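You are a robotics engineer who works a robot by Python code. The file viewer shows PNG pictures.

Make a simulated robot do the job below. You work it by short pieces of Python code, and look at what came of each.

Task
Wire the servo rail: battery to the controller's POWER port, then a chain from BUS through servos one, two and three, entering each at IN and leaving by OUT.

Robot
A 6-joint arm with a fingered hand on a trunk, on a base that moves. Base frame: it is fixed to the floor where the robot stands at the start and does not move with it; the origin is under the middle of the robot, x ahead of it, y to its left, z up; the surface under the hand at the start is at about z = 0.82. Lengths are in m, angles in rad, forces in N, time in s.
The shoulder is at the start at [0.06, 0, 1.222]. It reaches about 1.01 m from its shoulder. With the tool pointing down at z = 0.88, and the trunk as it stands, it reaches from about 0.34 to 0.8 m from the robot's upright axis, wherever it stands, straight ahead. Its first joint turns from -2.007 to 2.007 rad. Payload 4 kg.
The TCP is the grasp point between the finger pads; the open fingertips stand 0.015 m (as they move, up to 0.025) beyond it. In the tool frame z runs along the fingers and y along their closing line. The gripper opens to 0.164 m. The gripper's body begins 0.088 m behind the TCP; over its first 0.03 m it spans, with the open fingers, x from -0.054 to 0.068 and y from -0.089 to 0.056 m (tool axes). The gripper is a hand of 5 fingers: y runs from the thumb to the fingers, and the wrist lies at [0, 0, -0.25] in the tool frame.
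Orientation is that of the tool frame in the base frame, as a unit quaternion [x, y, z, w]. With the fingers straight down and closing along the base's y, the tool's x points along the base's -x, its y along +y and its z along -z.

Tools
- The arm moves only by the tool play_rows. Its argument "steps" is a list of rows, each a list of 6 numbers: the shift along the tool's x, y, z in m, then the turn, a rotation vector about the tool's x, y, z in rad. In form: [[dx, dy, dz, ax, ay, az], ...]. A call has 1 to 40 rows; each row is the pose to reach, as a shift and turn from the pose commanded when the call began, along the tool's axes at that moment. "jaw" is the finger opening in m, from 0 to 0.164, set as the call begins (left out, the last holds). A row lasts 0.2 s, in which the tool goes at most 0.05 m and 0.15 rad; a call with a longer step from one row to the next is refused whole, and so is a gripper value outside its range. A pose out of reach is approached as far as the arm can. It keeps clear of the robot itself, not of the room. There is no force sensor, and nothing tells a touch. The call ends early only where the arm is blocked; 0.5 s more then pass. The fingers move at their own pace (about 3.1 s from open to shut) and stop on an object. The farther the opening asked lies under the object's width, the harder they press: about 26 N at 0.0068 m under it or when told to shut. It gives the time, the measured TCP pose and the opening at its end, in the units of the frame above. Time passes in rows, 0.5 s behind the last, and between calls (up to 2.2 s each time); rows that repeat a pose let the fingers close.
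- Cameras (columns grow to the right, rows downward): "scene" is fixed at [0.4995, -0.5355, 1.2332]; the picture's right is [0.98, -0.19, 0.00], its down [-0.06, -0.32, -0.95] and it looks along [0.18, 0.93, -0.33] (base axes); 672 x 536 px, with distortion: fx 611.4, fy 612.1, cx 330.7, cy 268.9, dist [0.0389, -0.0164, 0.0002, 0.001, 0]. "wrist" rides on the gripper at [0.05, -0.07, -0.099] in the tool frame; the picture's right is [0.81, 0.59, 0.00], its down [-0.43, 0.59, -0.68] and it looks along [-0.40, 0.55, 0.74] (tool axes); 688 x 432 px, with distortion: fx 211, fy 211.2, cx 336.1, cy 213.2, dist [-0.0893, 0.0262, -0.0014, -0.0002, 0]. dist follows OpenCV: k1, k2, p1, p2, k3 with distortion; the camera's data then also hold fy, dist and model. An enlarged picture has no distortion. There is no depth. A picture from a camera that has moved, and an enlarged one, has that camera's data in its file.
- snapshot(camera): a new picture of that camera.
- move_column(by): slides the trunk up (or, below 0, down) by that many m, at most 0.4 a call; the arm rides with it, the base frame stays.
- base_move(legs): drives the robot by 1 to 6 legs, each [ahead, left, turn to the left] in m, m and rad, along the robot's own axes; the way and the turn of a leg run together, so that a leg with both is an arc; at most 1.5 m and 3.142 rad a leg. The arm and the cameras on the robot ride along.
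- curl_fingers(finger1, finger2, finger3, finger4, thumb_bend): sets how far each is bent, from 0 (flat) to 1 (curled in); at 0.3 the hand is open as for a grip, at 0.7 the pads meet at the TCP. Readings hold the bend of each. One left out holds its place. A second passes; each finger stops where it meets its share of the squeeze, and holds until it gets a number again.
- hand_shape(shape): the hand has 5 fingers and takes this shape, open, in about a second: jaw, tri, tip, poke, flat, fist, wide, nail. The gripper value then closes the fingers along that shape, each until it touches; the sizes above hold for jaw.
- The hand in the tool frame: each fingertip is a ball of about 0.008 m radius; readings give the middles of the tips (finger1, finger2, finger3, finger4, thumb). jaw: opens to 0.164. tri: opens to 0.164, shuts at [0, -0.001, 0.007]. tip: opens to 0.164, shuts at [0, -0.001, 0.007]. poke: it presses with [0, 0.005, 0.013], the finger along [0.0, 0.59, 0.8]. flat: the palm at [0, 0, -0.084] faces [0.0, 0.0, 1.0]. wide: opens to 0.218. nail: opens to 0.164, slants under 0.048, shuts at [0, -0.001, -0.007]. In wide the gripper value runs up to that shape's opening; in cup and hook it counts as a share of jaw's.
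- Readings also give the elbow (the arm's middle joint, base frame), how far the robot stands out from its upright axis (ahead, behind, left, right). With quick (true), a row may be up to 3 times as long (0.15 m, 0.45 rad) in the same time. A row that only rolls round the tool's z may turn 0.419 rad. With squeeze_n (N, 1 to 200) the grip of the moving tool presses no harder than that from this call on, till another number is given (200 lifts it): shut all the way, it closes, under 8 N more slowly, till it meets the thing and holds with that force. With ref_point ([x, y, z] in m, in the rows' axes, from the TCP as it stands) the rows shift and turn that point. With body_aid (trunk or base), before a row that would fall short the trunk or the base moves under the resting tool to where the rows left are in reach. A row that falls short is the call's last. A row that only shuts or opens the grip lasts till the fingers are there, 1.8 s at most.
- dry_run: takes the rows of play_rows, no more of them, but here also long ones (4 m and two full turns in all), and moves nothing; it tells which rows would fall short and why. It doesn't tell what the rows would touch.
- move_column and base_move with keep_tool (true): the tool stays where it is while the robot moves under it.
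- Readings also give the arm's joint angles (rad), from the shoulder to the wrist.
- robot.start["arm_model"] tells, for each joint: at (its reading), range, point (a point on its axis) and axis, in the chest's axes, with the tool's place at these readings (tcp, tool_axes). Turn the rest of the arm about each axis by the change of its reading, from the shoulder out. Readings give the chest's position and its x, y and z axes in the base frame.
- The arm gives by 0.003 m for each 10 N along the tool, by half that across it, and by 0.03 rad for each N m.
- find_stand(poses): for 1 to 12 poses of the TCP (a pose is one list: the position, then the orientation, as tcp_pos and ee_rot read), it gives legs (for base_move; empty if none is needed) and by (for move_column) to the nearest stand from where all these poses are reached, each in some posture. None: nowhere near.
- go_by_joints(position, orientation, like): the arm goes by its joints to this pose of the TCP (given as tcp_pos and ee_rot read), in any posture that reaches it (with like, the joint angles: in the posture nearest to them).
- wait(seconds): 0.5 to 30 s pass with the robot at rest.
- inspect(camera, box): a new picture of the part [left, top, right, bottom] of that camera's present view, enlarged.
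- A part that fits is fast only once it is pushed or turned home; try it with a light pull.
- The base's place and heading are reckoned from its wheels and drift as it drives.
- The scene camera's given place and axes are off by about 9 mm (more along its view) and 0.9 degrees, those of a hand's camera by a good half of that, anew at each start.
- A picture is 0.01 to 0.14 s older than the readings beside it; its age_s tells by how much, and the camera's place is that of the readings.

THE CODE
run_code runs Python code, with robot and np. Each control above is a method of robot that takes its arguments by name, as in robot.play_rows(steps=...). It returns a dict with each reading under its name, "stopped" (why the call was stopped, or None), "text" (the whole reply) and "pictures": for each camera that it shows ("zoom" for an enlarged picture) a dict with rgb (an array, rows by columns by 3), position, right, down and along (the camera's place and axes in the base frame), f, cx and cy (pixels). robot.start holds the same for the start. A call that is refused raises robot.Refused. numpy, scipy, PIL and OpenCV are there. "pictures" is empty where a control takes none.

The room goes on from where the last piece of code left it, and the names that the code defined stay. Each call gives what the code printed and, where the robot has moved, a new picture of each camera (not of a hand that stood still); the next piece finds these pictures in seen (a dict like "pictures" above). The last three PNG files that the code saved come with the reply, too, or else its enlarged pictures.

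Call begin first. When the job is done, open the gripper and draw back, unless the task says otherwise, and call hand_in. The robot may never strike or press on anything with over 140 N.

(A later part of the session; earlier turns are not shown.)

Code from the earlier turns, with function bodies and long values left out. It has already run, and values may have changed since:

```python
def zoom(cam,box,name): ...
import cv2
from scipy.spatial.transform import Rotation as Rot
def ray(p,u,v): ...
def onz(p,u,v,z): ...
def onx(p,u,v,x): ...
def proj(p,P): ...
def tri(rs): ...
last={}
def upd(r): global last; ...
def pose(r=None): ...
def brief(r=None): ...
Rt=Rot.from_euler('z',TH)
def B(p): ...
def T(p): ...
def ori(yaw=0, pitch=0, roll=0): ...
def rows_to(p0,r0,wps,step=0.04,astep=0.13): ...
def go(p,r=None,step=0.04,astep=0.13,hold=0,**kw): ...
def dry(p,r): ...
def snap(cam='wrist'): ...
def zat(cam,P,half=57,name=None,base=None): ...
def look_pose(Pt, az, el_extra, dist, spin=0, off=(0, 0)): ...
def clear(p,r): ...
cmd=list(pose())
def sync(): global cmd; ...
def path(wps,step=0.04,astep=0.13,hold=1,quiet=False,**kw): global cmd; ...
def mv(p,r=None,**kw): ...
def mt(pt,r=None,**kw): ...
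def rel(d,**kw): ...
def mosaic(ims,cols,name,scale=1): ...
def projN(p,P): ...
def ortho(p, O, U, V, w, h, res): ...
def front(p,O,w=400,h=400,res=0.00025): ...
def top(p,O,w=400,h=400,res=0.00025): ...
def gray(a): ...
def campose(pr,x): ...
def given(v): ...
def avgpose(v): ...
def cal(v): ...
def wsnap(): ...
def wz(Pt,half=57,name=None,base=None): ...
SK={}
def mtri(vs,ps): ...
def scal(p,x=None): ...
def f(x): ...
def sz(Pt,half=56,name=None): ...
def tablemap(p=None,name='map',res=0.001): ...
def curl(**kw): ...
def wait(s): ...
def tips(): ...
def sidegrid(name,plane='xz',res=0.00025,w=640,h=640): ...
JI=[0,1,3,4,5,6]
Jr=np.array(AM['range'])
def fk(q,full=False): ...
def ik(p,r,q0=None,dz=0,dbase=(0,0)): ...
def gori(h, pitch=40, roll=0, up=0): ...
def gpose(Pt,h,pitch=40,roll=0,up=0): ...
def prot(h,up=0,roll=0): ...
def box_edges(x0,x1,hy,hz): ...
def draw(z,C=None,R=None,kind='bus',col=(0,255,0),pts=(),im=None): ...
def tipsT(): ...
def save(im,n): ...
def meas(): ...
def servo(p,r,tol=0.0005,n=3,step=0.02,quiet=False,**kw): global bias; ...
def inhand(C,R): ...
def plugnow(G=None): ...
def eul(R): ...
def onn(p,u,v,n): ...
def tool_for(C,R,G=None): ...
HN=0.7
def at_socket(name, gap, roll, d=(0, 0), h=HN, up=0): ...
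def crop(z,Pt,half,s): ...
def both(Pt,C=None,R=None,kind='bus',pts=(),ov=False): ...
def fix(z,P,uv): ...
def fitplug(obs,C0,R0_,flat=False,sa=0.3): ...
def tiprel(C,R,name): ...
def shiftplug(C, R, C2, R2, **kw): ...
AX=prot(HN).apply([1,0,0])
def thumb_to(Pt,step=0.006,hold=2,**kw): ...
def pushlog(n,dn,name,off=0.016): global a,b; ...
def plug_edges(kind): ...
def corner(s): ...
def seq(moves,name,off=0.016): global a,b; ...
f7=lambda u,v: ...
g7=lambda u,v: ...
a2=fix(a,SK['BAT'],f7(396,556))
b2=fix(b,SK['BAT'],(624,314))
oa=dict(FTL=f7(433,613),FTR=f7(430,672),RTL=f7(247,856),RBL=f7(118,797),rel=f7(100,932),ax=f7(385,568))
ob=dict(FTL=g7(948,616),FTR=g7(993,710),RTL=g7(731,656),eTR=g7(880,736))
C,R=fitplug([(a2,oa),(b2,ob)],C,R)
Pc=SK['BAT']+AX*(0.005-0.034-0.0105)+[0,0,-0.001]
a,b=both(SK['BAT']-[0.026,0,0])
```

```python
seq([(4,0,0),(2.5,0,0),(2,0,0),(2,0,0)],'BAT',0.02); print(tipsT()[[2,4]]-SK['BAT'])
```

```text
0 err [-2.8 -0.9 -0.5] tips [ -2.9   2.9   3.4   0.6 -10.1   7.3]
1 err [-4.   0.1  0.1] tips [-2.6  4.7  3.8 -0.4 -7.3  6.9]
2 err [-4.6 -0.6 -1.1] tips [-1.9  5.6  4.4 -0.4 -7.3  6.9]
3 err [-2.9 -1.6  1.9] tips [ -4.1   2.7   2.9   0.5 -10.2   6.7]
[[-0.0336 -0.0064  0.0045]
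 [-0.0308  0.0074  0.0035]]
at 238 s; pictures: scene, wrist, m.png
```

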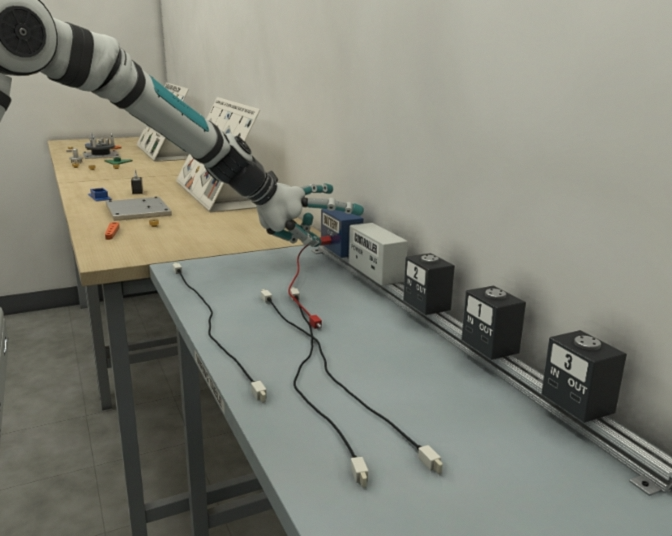

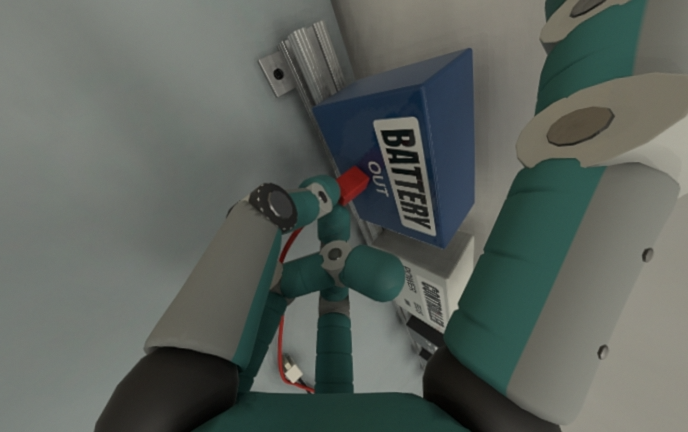

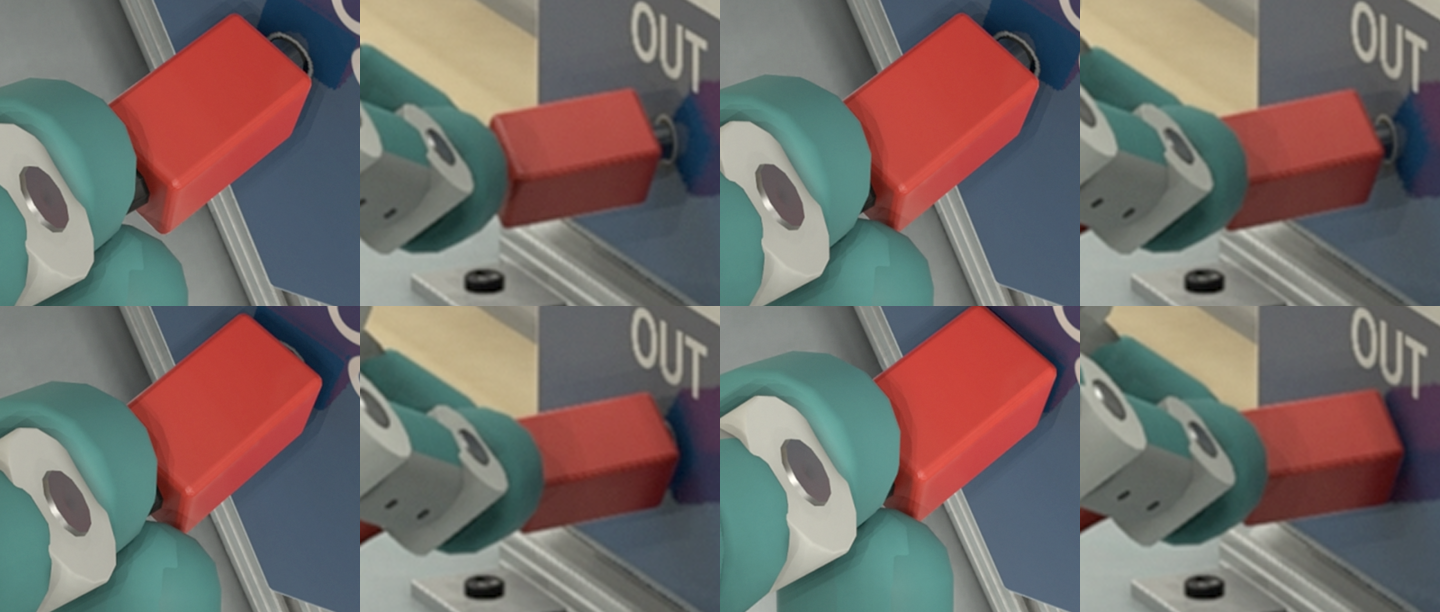

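```python
seq([(2,0,-0.5)],'BAT',0.014); im1=[a['rgb'],b['rgb']]
seq([(-9,0,0)],'BAT',0.014); im2=[a['rgb'],b['rgb']]
curl(thumb_bend=0.6,finger3=0.55)
rel([-0.004,0,0.025],step=0.008,hold=2)
a,b=both(SK['BAT']-[0.012,0,0])
mosaic(im1+im2,4,'m',0.45)
```

```text
0 err [-5.8 -0.1  2.4] tips [-4.   3.   2.5  0.2 -9.3  5.9]
0 err [ 0.1  0.8 -0.2] tips [ -4.3  -5.   -0.5   0.3 -13.3  10. ]
  at [0.8192 0.4497 0.9027] err mm [-0.2  0.1  0.6] deg [-0.19 -0.06 -0.28] w 0.0966
at 245 s; pictures: scene, wrist, a.png, b.png, m.png
```

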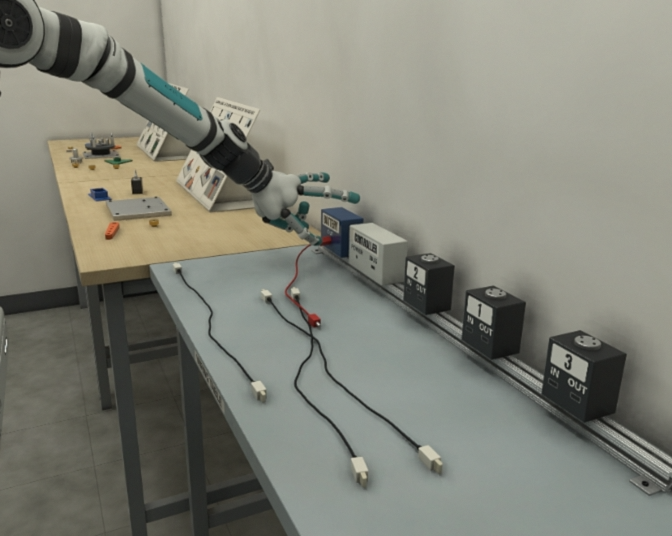

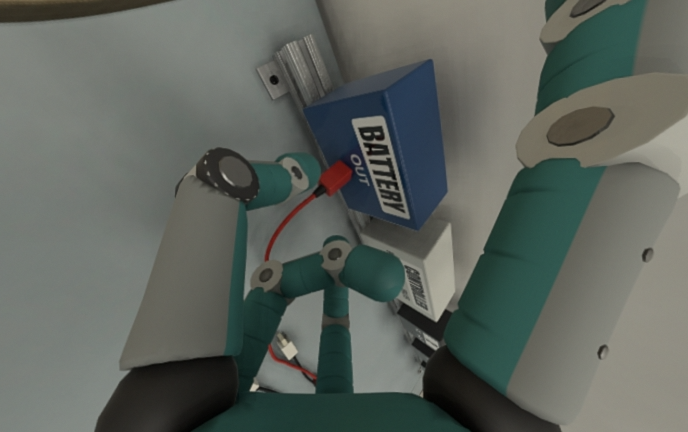

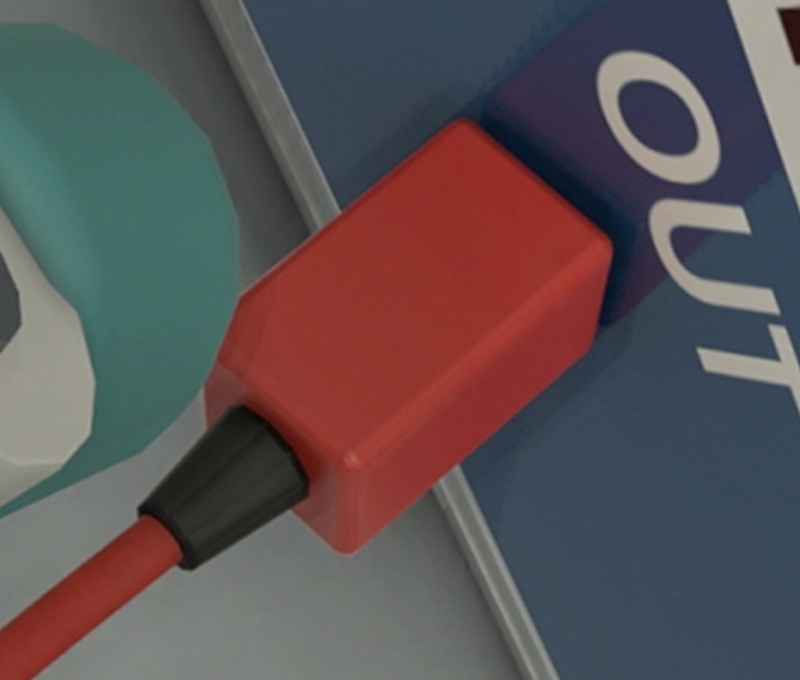

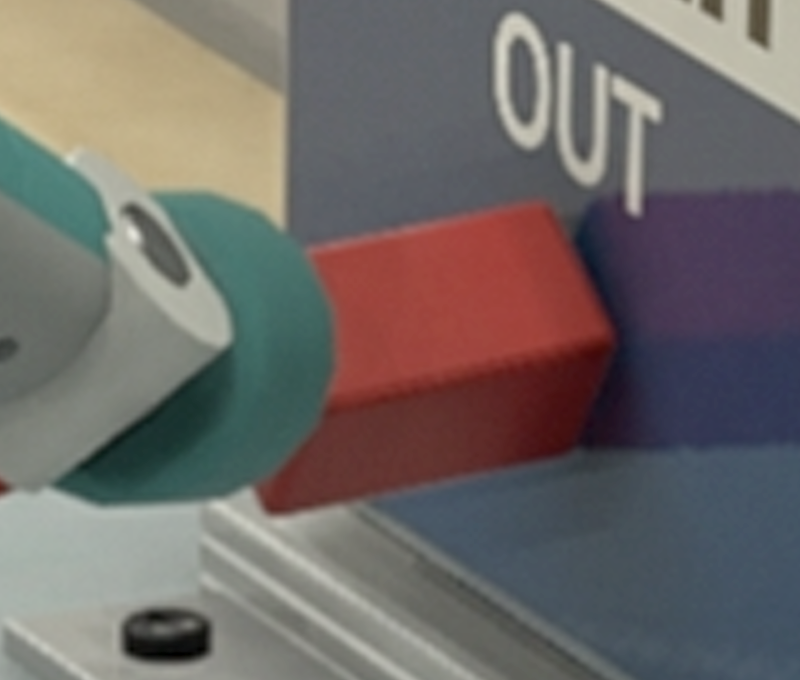

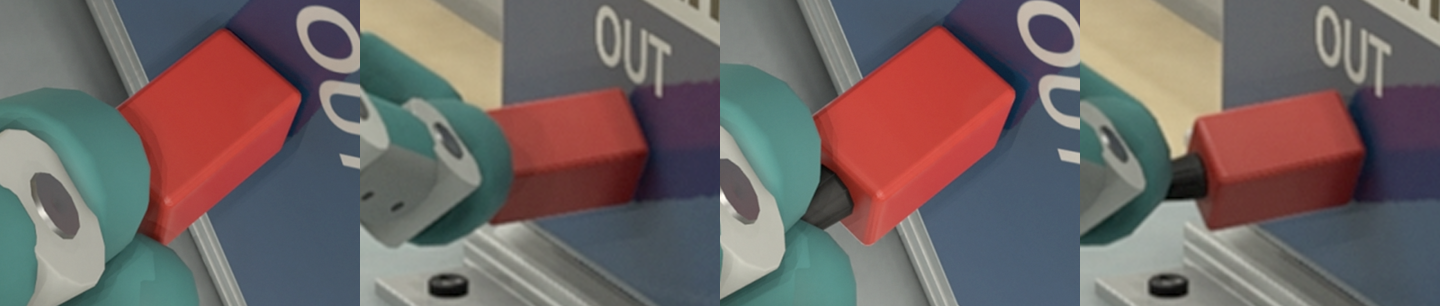

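```python
b2=fix(b,SK['BAT'],projN(b,B(SK['BAT']+[0.0007,-0.0003,-0.0001]))[0])
C,R=fitplug([(a,dict(FBL=(463,116),FTL=(612,243),FTR=(590,350),RTL=(352,460),RTR=(348,556),rel=(165,541))),(b2,dict(FTL=(548,201),FTR=(616,338),FBR=(574,452),RBR=(268,517),eTL=(312,247),eTR=(330,412)))],C,R); tiprel(C,R,'BAT')
b_before=b['rgb']
curl(thumb_bend=0.62,finger3=0.62)
Pc=SK['BAT']+AX*(0.009-0.034-0.0105)+[0,0,-0.002]
servo(*gpose(Pc,HN,46,3),step=0.006)
curl(thumb_bend=0.70,finger3=0.73); tips()
seq([(8,0,0)],'BAT',0.012); b_push=b['rgb']
rel(-AX*0.005,step=0.002,hold=0)
curl(thumb_bend=0.6,finger3=0.55)
rel([-0.008,0,0.025],step=0.008,hold=2); wait(2)
a,b=both(SK['BAT']-[0.012,0,0])
mosaic([b_before,b_push,b['rgb']],3,'m',0.6)
```

```text
shift mm [-0.7  0.4  0.1]
plug [0.8497 0.4513 0.8691] h,up,roll [ 2.7  3.9 39.5] rms mm 0.56
  tip rel socket (in, left, up) mm [10.5  0.5  0.6]
  pinch at [0.8251 0.4518 0.8685] err mm [-0.6  0.6  0.5] deg [-0.08  0.15  0.03] its 3 bias [-0.2  0.2 -0.6]
bend [0.08, 0.07, 0.71, 1.0, 0.7] w 0.0999
[[109.7 -36.2  -9.8]
 [ 68.7  94.   -9.2]
 [ -3.8   5.1   3.6]
 [ 19.8   5.4 -47.6]
 [ -0.4  -8.7   7.1]]
0 err [-5.6  0.   0.9] tips [-3.3  3.1  5.2 -0.1 -9.   7.8]
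  at [0.8243 0.4514 0.8764] err mm [-2.8  0.7 -0.4] deg [-0.04  0.34 -0.28] w 0.1003
  at [0.8185 0.4511 0.9002] err mm [-0.6  0.5 -1.6] deg [-0.14  0.21 -0.05] w 0.0969
at 258 s; pictures: scene, wrist, a.png, b.png, m.png
```

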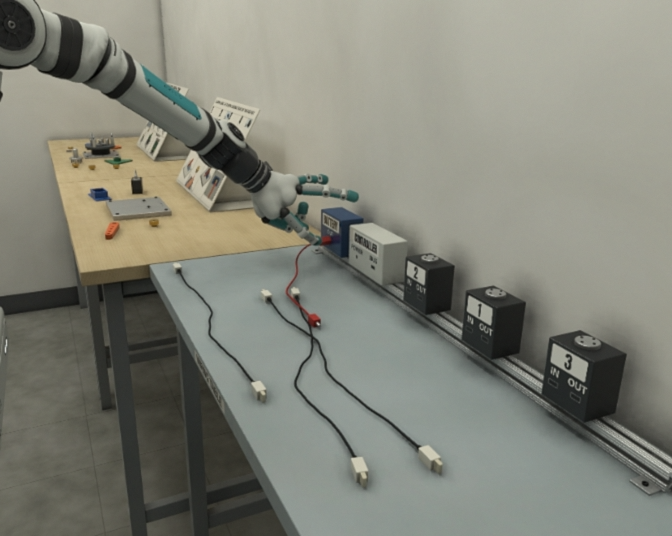

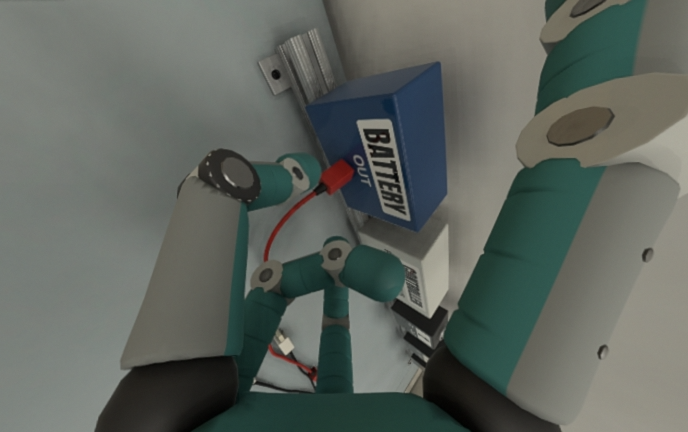

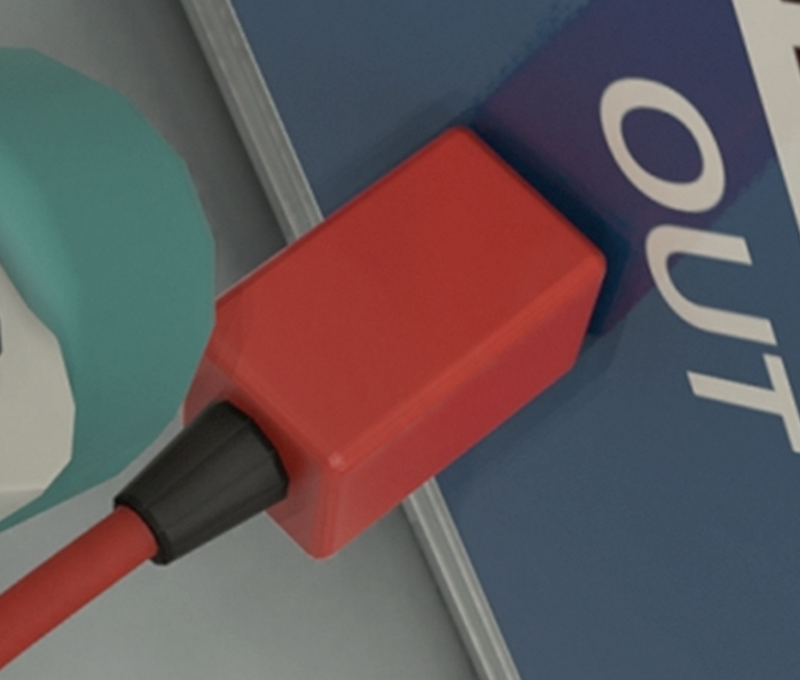

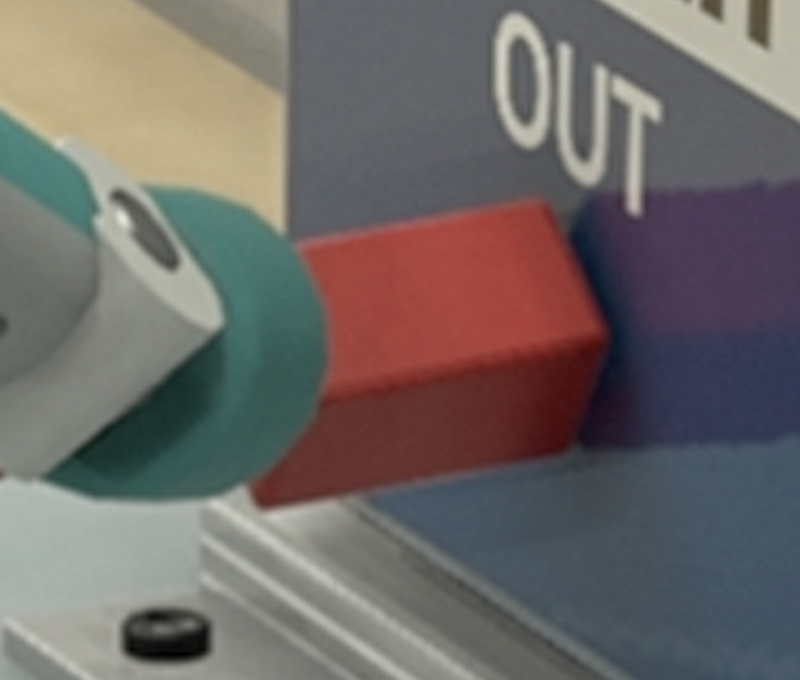

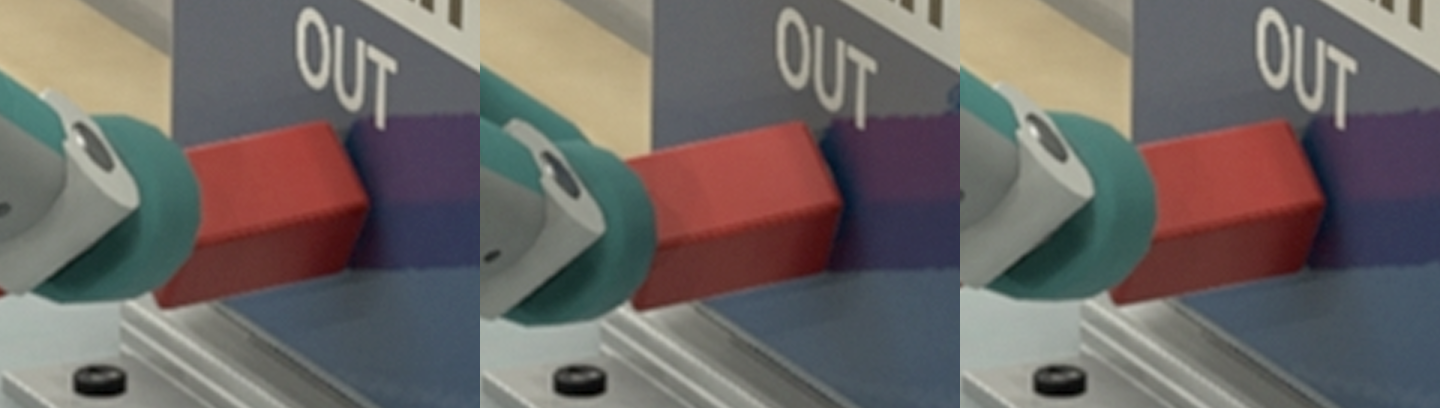

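```python
rel([-0.04,0,0.06],step=0.02)
mv(*gpose([0.70,0.33,0.99],0,25),hold=3)
tablemap()
w=cal(wsnap())
b=sz([0.70,0.19,0.83],70); save(b['rgb'],'b')
```

```text
at [0.779  0.4523 0.9601] err mm [-0.1  1.7 -1.7] deg [-0.07  0.22  0.09] w 0.0969
  at [0.7002 0.3331 0.9986] err mm [-1.2  3.2  0.3] deg [0.   0.28 0.13] w 0.0969
at 261 s; pictures: scene, wrist, map.png, b.png
```

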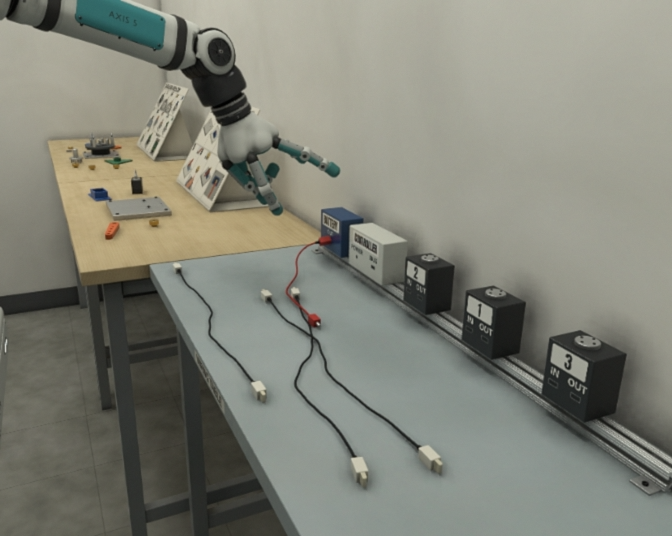

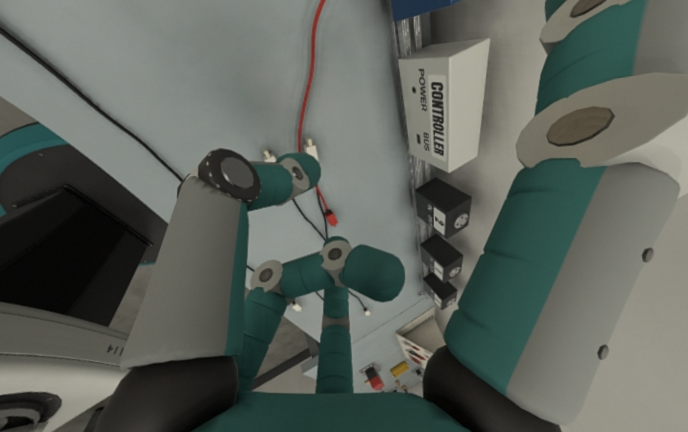

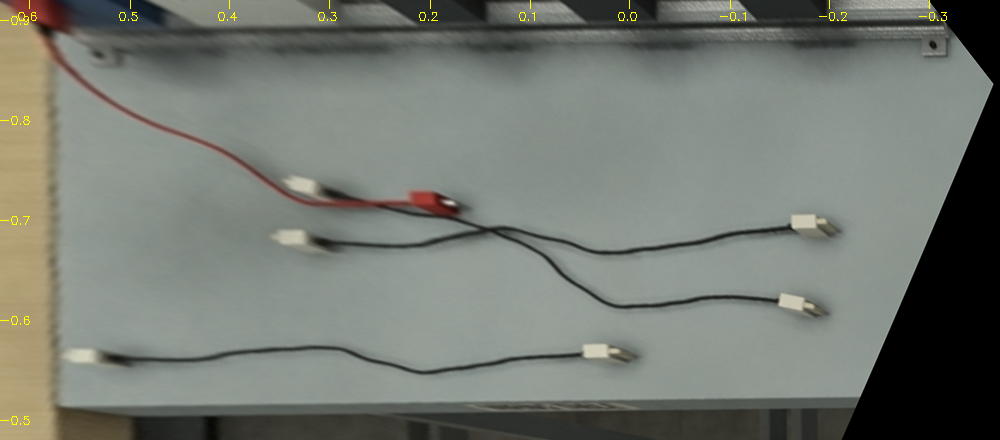

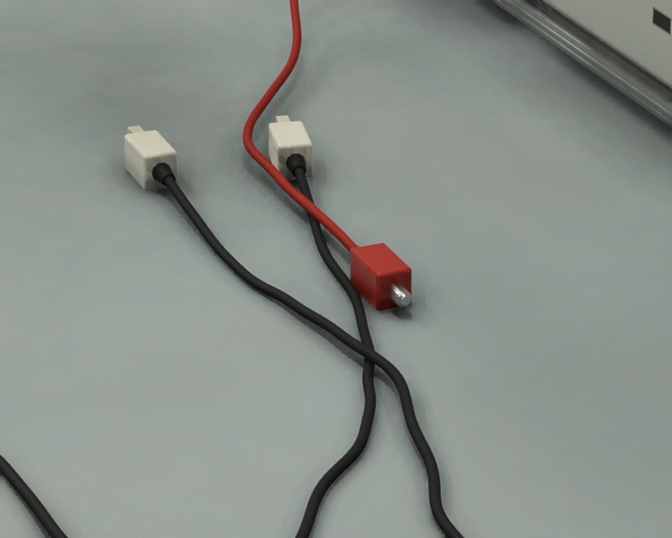

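```python
from scipy.optimize import minimize
def rbox(x0,x1,hy,hz,r):
    out=[]
    for x,sx in((x0,1),(x1,-1)):
        for sy in(-1,1):
            for s_ in(-1,1):
                c=np.array([x+sx*r,sy*(hy-r),s_*(hz-r)])
                for d in [(1,0,0),(0,1,0),(0,0,1),(1,1,0),(1,0,1),(0,1,1),(1,1,1)]:
                    d=np.array(d)/np.linalg.norm(d)*[-sx,sy,s_]; out.append(c+r*d)
    return np.array(out)
BODY=rbox(-0.012,0.012,0.0062,0.0068,0.001); BLADE=rbox(0.011,0.0218,0.0023,0.0058,0.0008)
def sil(z,C,R,kind):
    h,w=z['rgb'].shape[:2]; im=np.zeros((h,w),np.uint8)
    for V in ([BODY,BLADE] if kind=='bus' else [BODY]):
        uv=projN(z,Rt.apply(C+R.apply(V))).astype(np.float32)
        cv2.fillConvexPoly(im,(cv2.convexHull(uv)[:,0]*16).astype(np.int32),255,cv2.LINE_AA,4)
    return im.astype(np.float32)/255
def pmask(z,kind):
    a=cv2.GaussianBlur(z['rgb'].astype(np.float32),(0,0),0.8); r,g,b=a[...,0],a[...,1],a[...,2]
    if kind=='red': return np.clip(((r-g)/(r+g+10)-0.08)/0.16,0,1)
    return np.clip(((r-b)/(r+b+10)-0.012)/0.02,0,1)*(r>45)
def relief(z,C,R):
    h,w=z['rgb'].shape[:2]; im=np.zeros((h,w),np.uint8)
    an=np.linspace(0,2*np.pi,12)
    V=np.r_[np.c_[np.full(12,-0.012),0.0038*np.cos(an),0.0038*np.sin(an)],np.c_[np.full(12,-0.03),0.003*np.cos(an),0.003*np.sin(an)]]
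    uv=projN(z,Rt.apply(C+R.apply(V))).astype(np.float32)
    cv2.fillConvexPoly(im,cv2.convexHull(uv)[:,0].astype(np.int32),255); return im>0
def fitflat(zs,P0,h0,kind='bus',roll=0,free=False,show='loc'):
    zc=0.8265 if roll%180==0 else 0.8260
    ms=[pmask(z,kind) for z in zs]
    def mk(x): return np.array([P0[0]+x[0]*1e-3,P0[1]+x[1]*1e-3,zc+(x[3]*1e-3 if free else 0)]),prot(h0+x[2]*4,x[4]*4 if free else 0,roll+(x[5]*8 if free else 0))
    def iou(x):
        C,R=mk(x);o=[]
        for z,m in zip(zs,ms):
            s=sil(z,C,R,kind); o.append((s*m).sum()/(s.sum()+1)-0.0)
        return np.array(o)
    def cost(x,Ws):
        C,R=mk(x); return sum((W_*np.abs(sil(z,C,R,kind)-m)).sum()/A for z,m,(W_,A) in zip(zs,ms,Ws))
    n=6 if free else 3; x=np.zeros(n)
    for it,(dil,st) in enumerate([(0.012,4),(0.003,1),(0.002,0.5)]):
        C,R=mk(x);Ws=[]
        for z in zs:
            s=sil(z,C,R,kind); px=z['f']/np.linalg.norm(B(C)-z['position'])
            W_=cv2.distanceTransform((s<0.5).astype(np.uint8),cv2.DIST_L2,3)<dil*px
            if it: W_&=~relief(z,C,R)
            Ws.append((W_.astype(np.float32),s.sum()+1))
        o=minimize(cost,x,args=(Ws,),method='Nelder-Mead',options=dict(initial_simplex=np.r_[x[None],x+st*np.eye(n)],xatol=0.03,fatol=1e-4,maxfev=400));x=o.x
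    C,R=mk(x); print('plug',C,'h,up,roll',eul(R),'misfit',round(o.fun/len(zs),3))
    if show: mosaic([draw(z,C,R,kind) for z in zs],len(zs),show,1 if len(zs)<3 else 0.7)
    return C,R
def hover(Pt,h,pitch=10,up=0.07,side=0.045):
    # pinch pose from which the wrist camera sees Pt clear of the fingers
    P=np.array([Pt[0],Pt[1],0.826])+prot(h).apply([-0.035,side*0.0,up])
    return gpose(P,h,pitch)
P0=[0.715,0.186,0.8265]
p,r=hover(P0,-80,10); print(ik(p,r,q0=[0,0.4,0,1.6,0,1,2.6]))
mv(p,r,hold=3); brief()
zs=[wz(P0,57),sz(P0)]
Cr,Rr=fitflat(zs,P0,-88,'red')
```

```text
(array([-0.1235,  0.3628,  0.    ,  1.5984, -0.1889,  1.1777,  2.8493]), np.float64(4.8122311009213455e-14))
  at [0.7097 0.2181 0.9042] err mm [0.2 1.  0.5] deg [-0.11  0.31 -0.06] w 0.0969
t 263.6 tcp [0.6387, 0.3786, 0.9042] q [0.909, -0.409, 0.063, 0.061] w 0.0969 J [-0.124, 0.36, 0.0, 1.604, -0.19, 1.183, 2.852]
plug [0.7139 0.1858 0.8265] h,up,roll [-89.6  -0.    0. ] misfit 0.1
at 264 s; pictures: scene, wrist, loc.png
```

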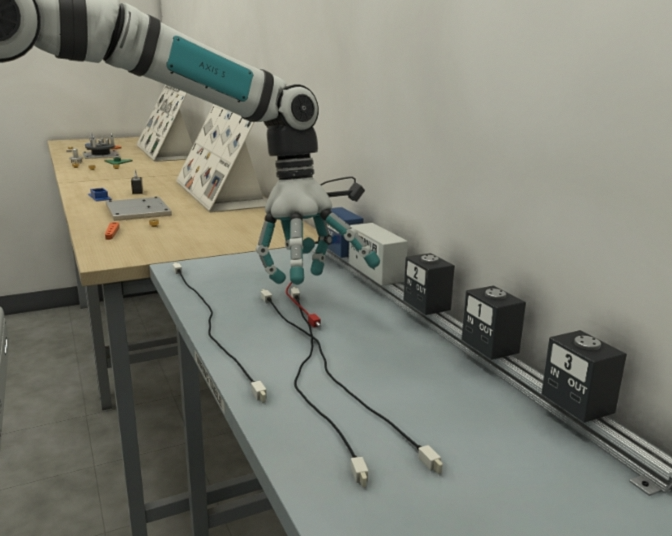

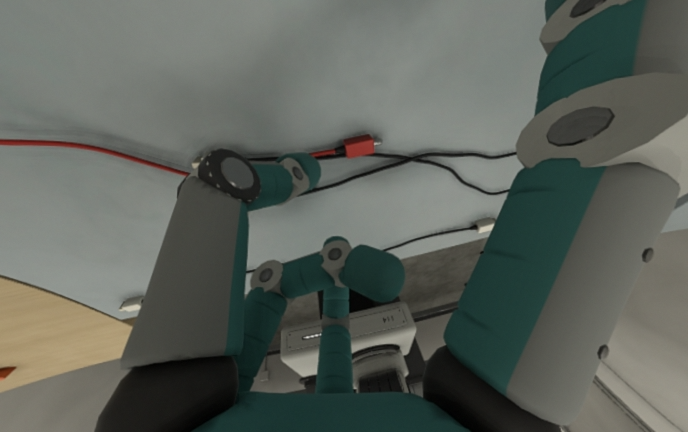

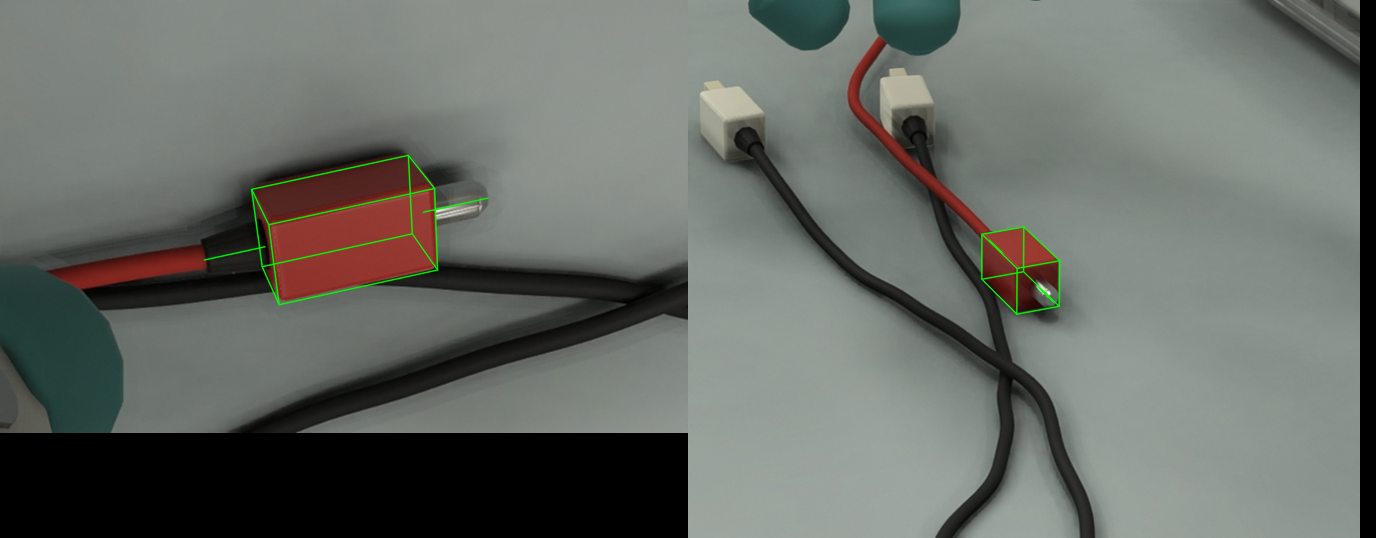

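```python
curl(thumb_bend=0.635,finger3=0.635)
Pp=np.array([Cr[0],Cr[1],0.8315])
servo(*gpose(Pp+[0,0,0.015],-85,8))
servo(*gpose(Pp,-85,8),step=0.004,n=2); brief()
a0=wz(Cr,57)
curl(thumb_bend=0.68,finger3=0.69); tips()
a1=wz(Cr,57)
rel([0.004,0,0.008],step=0.003,hold=2); tips()
a2=wz(Cr,57); b=sz(Cr)
mosaic([a0['rgb'],a1['rgb'],a2['rgb'],b['rgb'][50:482]],2,'m',0.9)
```

```text
pinch at [0.7154 0.1853 0.8456] err mm [ 1.4 -0.5 -0.9] deg [ 0.18 -0.12 -0.04] its 3 bias [-2.   0.2 -0.9]
  pinch at [0.7139 0.1854 0.8316] err mm [-0.  -0.5  0.1] deg [ 0.37 -0.09 -0.09] its 2 bias [-0.7  0.5 -1.3]
t 269.2 tcp [0.6516, 0.3446, 0.8395] q [0.891, -0.45, 0.048, 0.046] w 0.0975 J [-0.04, 0.431, 0.0, 1.662, -0.155, 1.044, 2.861]
bend [0.08, 0.07, 0.66, 1.0, 0.69] w 0.0995
[[109.7 -36.2  -9.8]
 [ 68.7  94.   -9.2]
 [ -7.1  11.2   8.9]
 [ 19.8   5.4 -47.6]
 [  0.5 -12.4   8.1]]
  at [0.717  0.1827 0.8474] err mm [-1.9  1.1 -1. ] deg [ 0.35  0.07 -0.46] w 0.0994
bend [0.08, 0.07, 0.67, 1.0, 0.69] w 0.0994
[[109.7 -36.2  -9.8]
 [ 68.7  94.   -9.2]
 [ -7.9  10.1   7.6]
 [ 19.8   5.4 -47.6]
 [ -0.3 -14.2   8.1]]
at 272 s; pictures: scene, wrist, m.png
```

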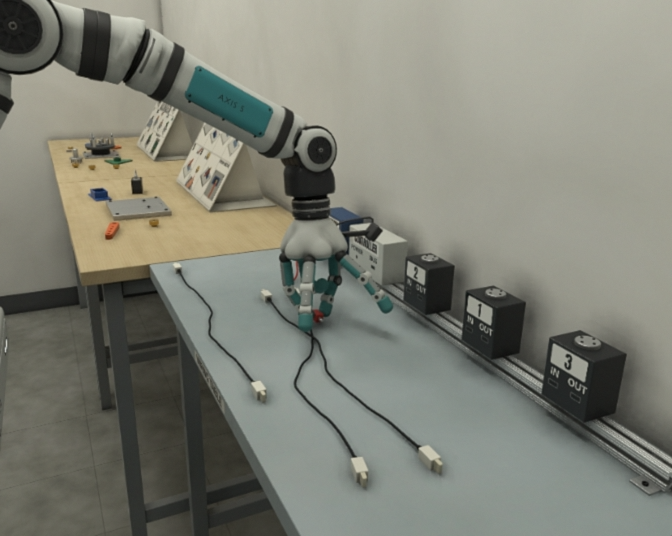

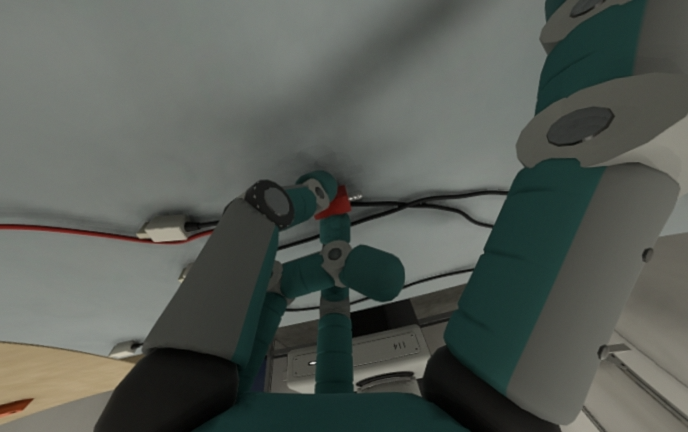

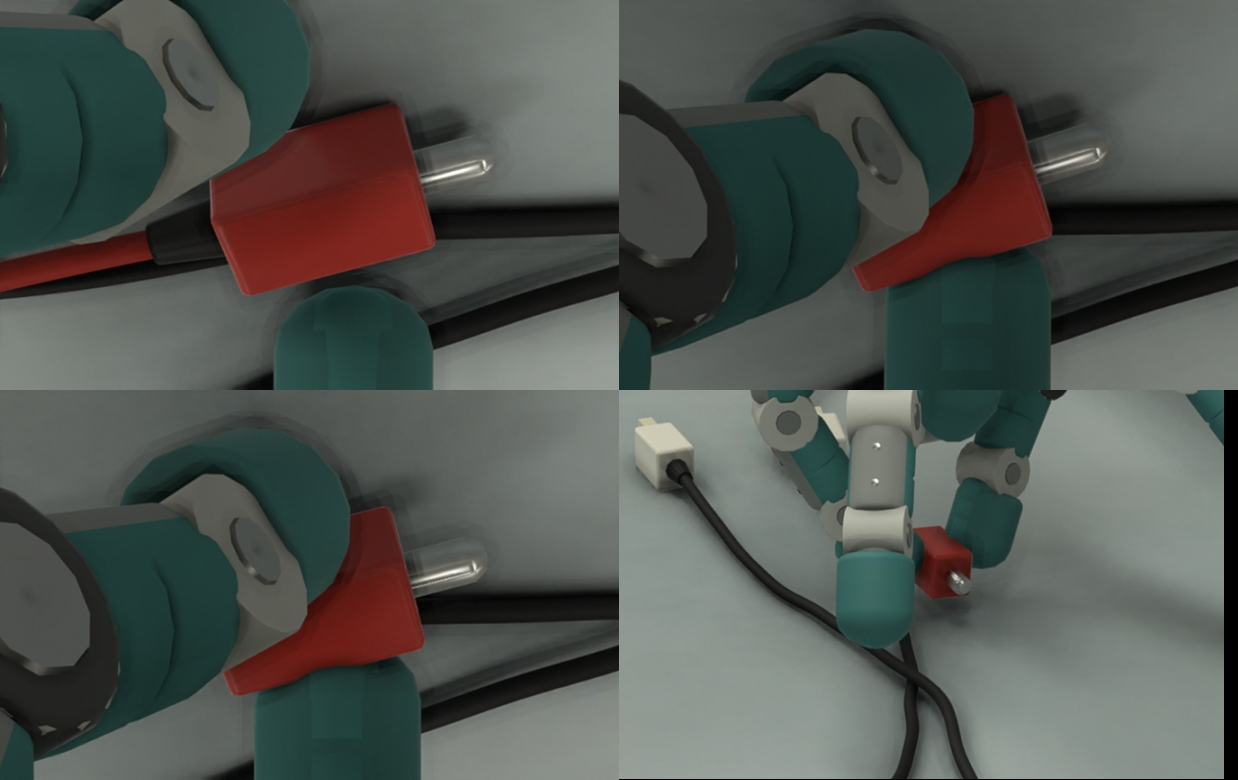

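```python
GR=inhand(Cr+[0.004,0,0.008],Rr)
rel([0,0,0.02],step=0.01,hold=0)
curl(finger1=0.42,finger2=0.42); wait(1); tips()
Cd=np.array([0.768,0.225,0.8265]);Rd=prot(-42)
p,r=tool_for(Cd+[0,0,0.025],Rd); print(np.array([T(p+r.apply(x)) for x in last['fingertips']]))
mv(p,r,step=0.015,astep=0.08)
servo(*tool_for(Cd+[0,0,0.0005],Rd),step=0.006,n=2)
curl(thumb_bend=0.6,finger3=0.6)
rel([0,0,0.06],step=0.015,hold=0)
mv(*hover(Cd,-40,30),hold=0)
curl(finger1=0.0,finger2=0.0); wait(1)
zs=[wz(Cd,57),sz(Cd)]
Cr,Rr=fitflat(zs,Cd,-45,'red')
```

```text
at [0.7181 0.1823 0.8685] err mm [-0.8  0.8  0.1] deg [ 0.35  0.07 -0.46] w 0.0994
bend [0.35, 0.36, 0.66, 1.0, 0.7] w 0.0607
[[ 75.5 -23.7   8.6]
 [ 45.9  63.1   8.3]
 [-13.8   8.3   7.6]
 [ 19.8   5.4 -47.6]
 [  0.4 -12.8   9.1]]
[[0.8493 0.2191 0.8645]
 [0.7923 0.1473 0.8644]
 [0.7549 0.2186 0.8554]
 [0.7814 0.2147 0.9142]
 [0.7754 0.2337 0.8549]]
  at [0.769  0.2244 0.8649] err mm [-0.8  2.   0.6] deg [-0.17 -0.22 -0.08] w 0.0607
  pinch at [0.7668 0.2253 0.8326] err mm [-0.1  0.5  0.4] deg [-0.13 -0.11 -0.02] its 2 bias [-1.   1.  -0.8]
  at [0.7706 0.2221 0.8999] err mm [-0.1  0.6 -0.7] deg [-0.27 -0.02 -0.39] w 0.0484
  at [0.7415 0.2488 0.9032] err mm [-0.1  1.7 -1.2] deg [ 0.11  0.11 -0.37] w 0.0484
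plug [0.766  0.2269 0.8265] h,up,roll [-54.5  -0.    0. ] misfit 0.16
at 286 s; pictures: scene, wrist, loc.png
```

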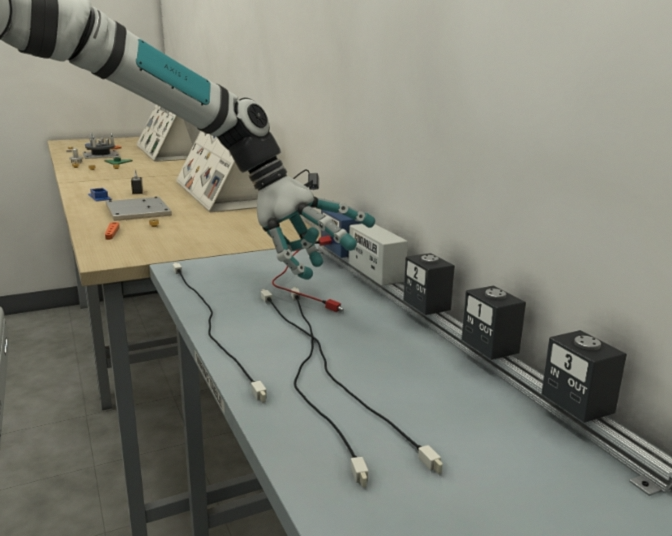

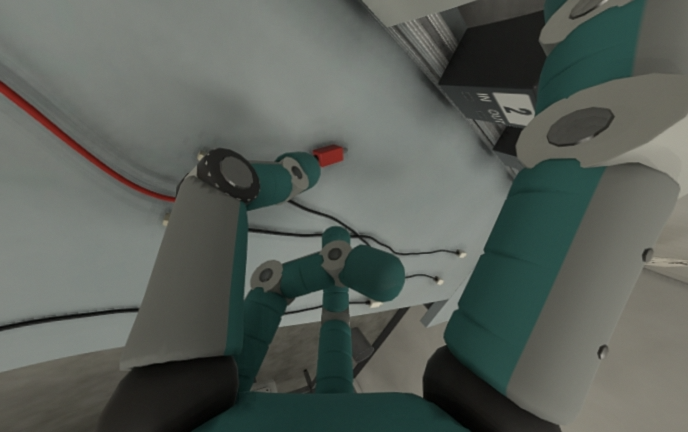

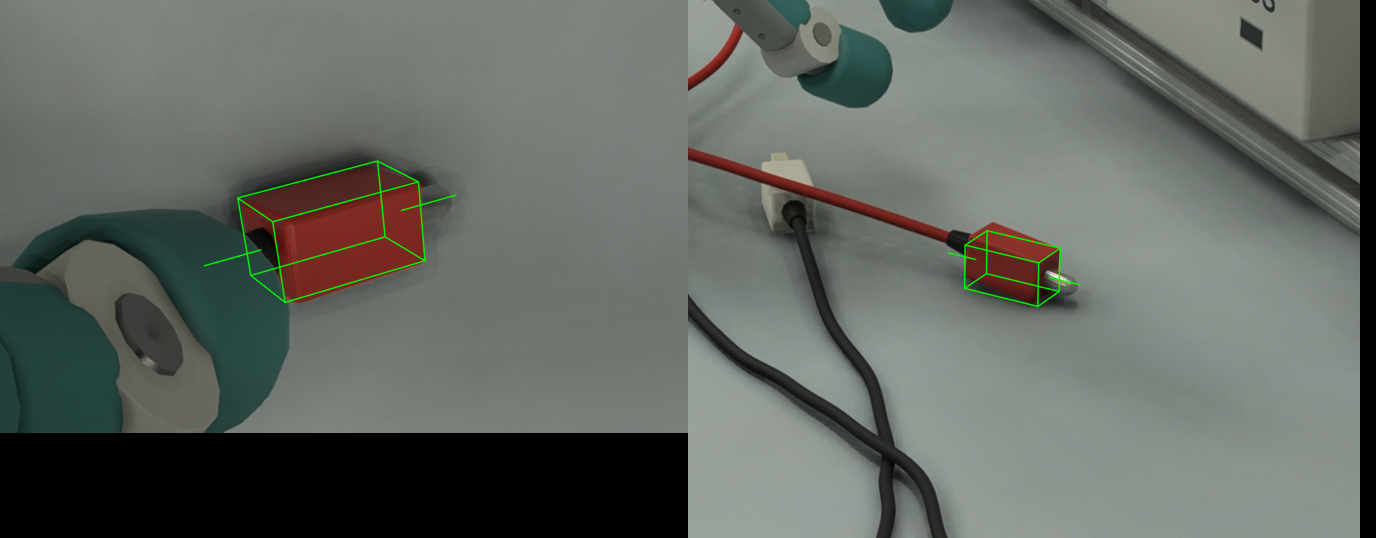

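```python
Cr,Rr=fitflat(zs,Cr,-54,'red',free=True,show=None)
h=eul(Rr)[0]
Pp=Cr+prot(h).apply([-0.003,0,0]); Pp[2]=0.8308
p,r=gpose(Pp,h,40); print(ik(p,r)); print(np.array([T(p+r.apply(x)) for x in last['fingertips']]))
curl(thumb_bend=0.635,finger3=0.635)
servo(*gpose(Pp+[0,0,0.018],h,40))
servo(*gpose(Pp+[0,0,0.0007],h,40),step=0.004,n=2)
a0=wz(Cr,57); b0=sz(Cr)
mosaic([draw(a0,Cr,Rr,'red',pts=tipsT()[[2,4]]),b0['rgb'][50:482]],2,'m',1)
```

```text
plug [0.766  0.2272 0.8281] h,up,roll [-56.7  -7.2   5.8] misfit 0.044
(array([-0.3251,  0.494 ,  0.    ,  1.7256, -0.8822,  0.9366,  3.1227]), np.float64(8.29374884681192e-11))
[[0.8581 0.2128 0.908 ]
 [0.7422 0.1379 0.9089]
 [0.7395 0.2166 0.8282]
 [0.7565 0.2434 0.8889]
 [0.7857 0.2475 0.8289]]
  big error [-2.4073  2.2878  5.9303]
  pinch at [0.7618 0.2322 0.8547] err mm [-2.4  2.3  5.9] deg [1.09 1.25 2.04] its 1 bias [-1.   1.  -0.8]
!! short [-0.0028  0.0024  0.0076] [0.0217 0.0401 0.0396] time_s: 289.2
tcp_pos: [0.6863, 0.4043, 0.8483]
ee_rot: [0.929, -0.182, 0.277, 0.165]
gripper_width: 0.099
shape: fingers
bend: [0.0, 0.0, 0.63, 1.0, 0.63]
fingertips: [[0.1126, -0.0356, -0.0099], [0.069, 0.0948, -0.0113], [-0.0125, 0.0182, 0.0069], [0.0198, 0.0054, -0.0476], [-0.0002, -0.0219, 0.0054]]
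joint angles: [-0.307, 0.459, 0.0, 1.731, -0.82, 0.918, 3.007]
elbow: [0.2723, 0.3219, 1.2512]
joints allow a turn about the tool's z of: [0.0, -5.934]
trunk travel left (down, up): [-0.48, 0.51]
robot x, y, heading: [0.0492, 0.2111, 0.237]
stands out: [0.776, 0.351, 0.308, 0.317]
chest positio
Traceback (most recent call last):
  File "code55", line 8, in <module>
    servo(*gpose(Pp+[0,0,0.0007],h,40),step=0.004,n=2)
    ~~~~~^^^^^^^^^^^^^^^^^^^^^^^^^^^^^^^^^^^^^^^^^^^^^
  File "code23", line 8, in servo
    mv(p-bias[0],bias[1].inv()*r,step=step,hold=2,quiet=True,**kw)
    ~~^^^^^^^^^^^^^^^^^^^^^^^^^^^^^^^^^^^^^^^^^^^^^^^^^^^^^^^^^^^^
  File "code10", line 24, in mv
    return path([(p,cmd[1] if r is None else r)],**kw)
  File "code10", line 19, in path
    print('!! short',e,ea,res['text'][:600]); sync(); raise RuntimeError('short')
                                                      ^^^^^^^^^^^^^^^^^^^^^^^^^^^
RuntimeError: short
at 289 s; pictures: scene, wrist
```

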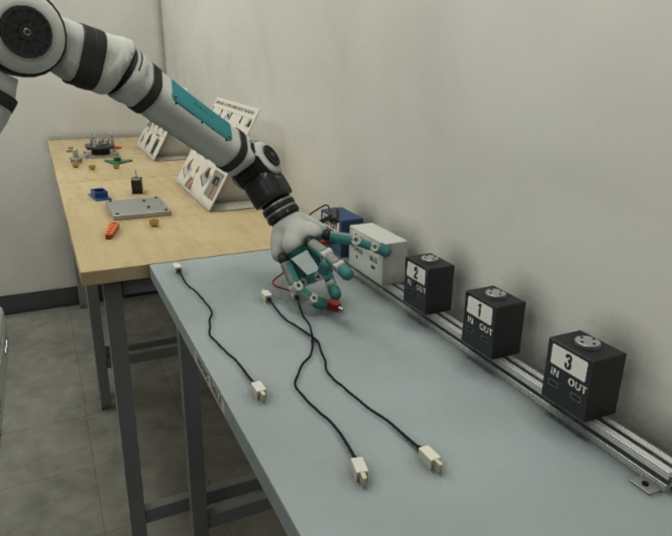

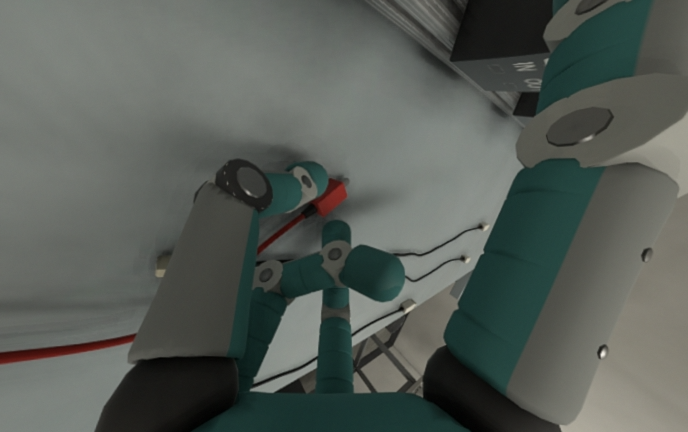

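```python
def check(wps):
    q=np.array(last['joint angles'],float); p0,r0=cmd
    for x in rows_to(p0,r0,[(np.array(p,float),r) for p,r in wps],0.05,0.2):
        q,e=ik(p0+r0.apply(x[:3]),r0*Rot.from_rotvec(x[3:]),q0=q)
        qq=q[JI]; bad=(qq<Jr[JI,0]-0.012)|(qq>Jr[JI,1]+0.012)
        if e>0.002 or bad.any(): raise RuntimeError('limit %s %.4f'%(np.round(q,2),e))
    return q
_path=path
def path(wps,**kw):
    if kw.pop('chk',True): check(wps)
    return _path(wps,**kw)
rel([0,0,0.012],step=0.006,chk=False)
curl(finger1=0.42); wait(0.6); tips()
h=-46
mv(*gpose(Pp+[0,0,0.018],h,39),step=0.01); brief()
servo(*gpose(Pp+[0,0,0.0007],h,39),step=0.004); brief(); print(tipsT())
a0=wz(Cr,57); b0=sz(Cr)
mosaic([draw(a0,Cr,Rr,'red',pts=tipsT()[[2,4]]),b0['rgb'][50:482]],2,'m',1)
```

```text
at [0.7611 0.2327 0.8589] err mm [-0.9  0.8 -1.4] deg [-0.21 -0.18 -0.01] w 0.099
bend [0.41, 0.0, 0.63, 1.0, 0.63] w 0.0493
[[ 63.4 -21.5   6.7]
 [ 69.   94.8 -11.3]
 [-12.5  18.2   6.9]
 [ 19.8   5.4 -47.6]
 [ -0.2 -21.9   5.4]]
  at [0.7629 0.2301 0.8559] err mm [-1.  -0.1 -1.3] deg [-0.02 -0.74  0.08] w 0.0473
t 294.2 tcp [0.6875, 0.4028, 0.8559] q [0.934, -0.119, 0.308, 0.14] w 0.0473 J [-0.297, 0.389, 0.0, 1.831, -0.916, 0.792, 2.986]
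  pinch at [0.7643 0.2317 0.8327] err mm [-0.2  2.   1.2] deg [ 0.19 -0.46  0.11] its 3 bias [-0.7  1.  -0.8]
t 298.5 tcp [0.6877, 0.4051, 0.8415] q [0.935, -0.119, 0.305, 0.139] w 0.0473 J [-0.295, 0.415, 0.0, 1.836, -0.93, 0.771, 3.011]
[[0.8223 0.2264 0.8691]
 [0.76   0.1363 0.9096]
 [0.7481 0.218  0.832 ]
 [0.7542 0.2429 0.8914]
 [0.7771 0.2446 0.8309]]
at 298 s; pictures: scene, wrist, m.png
```

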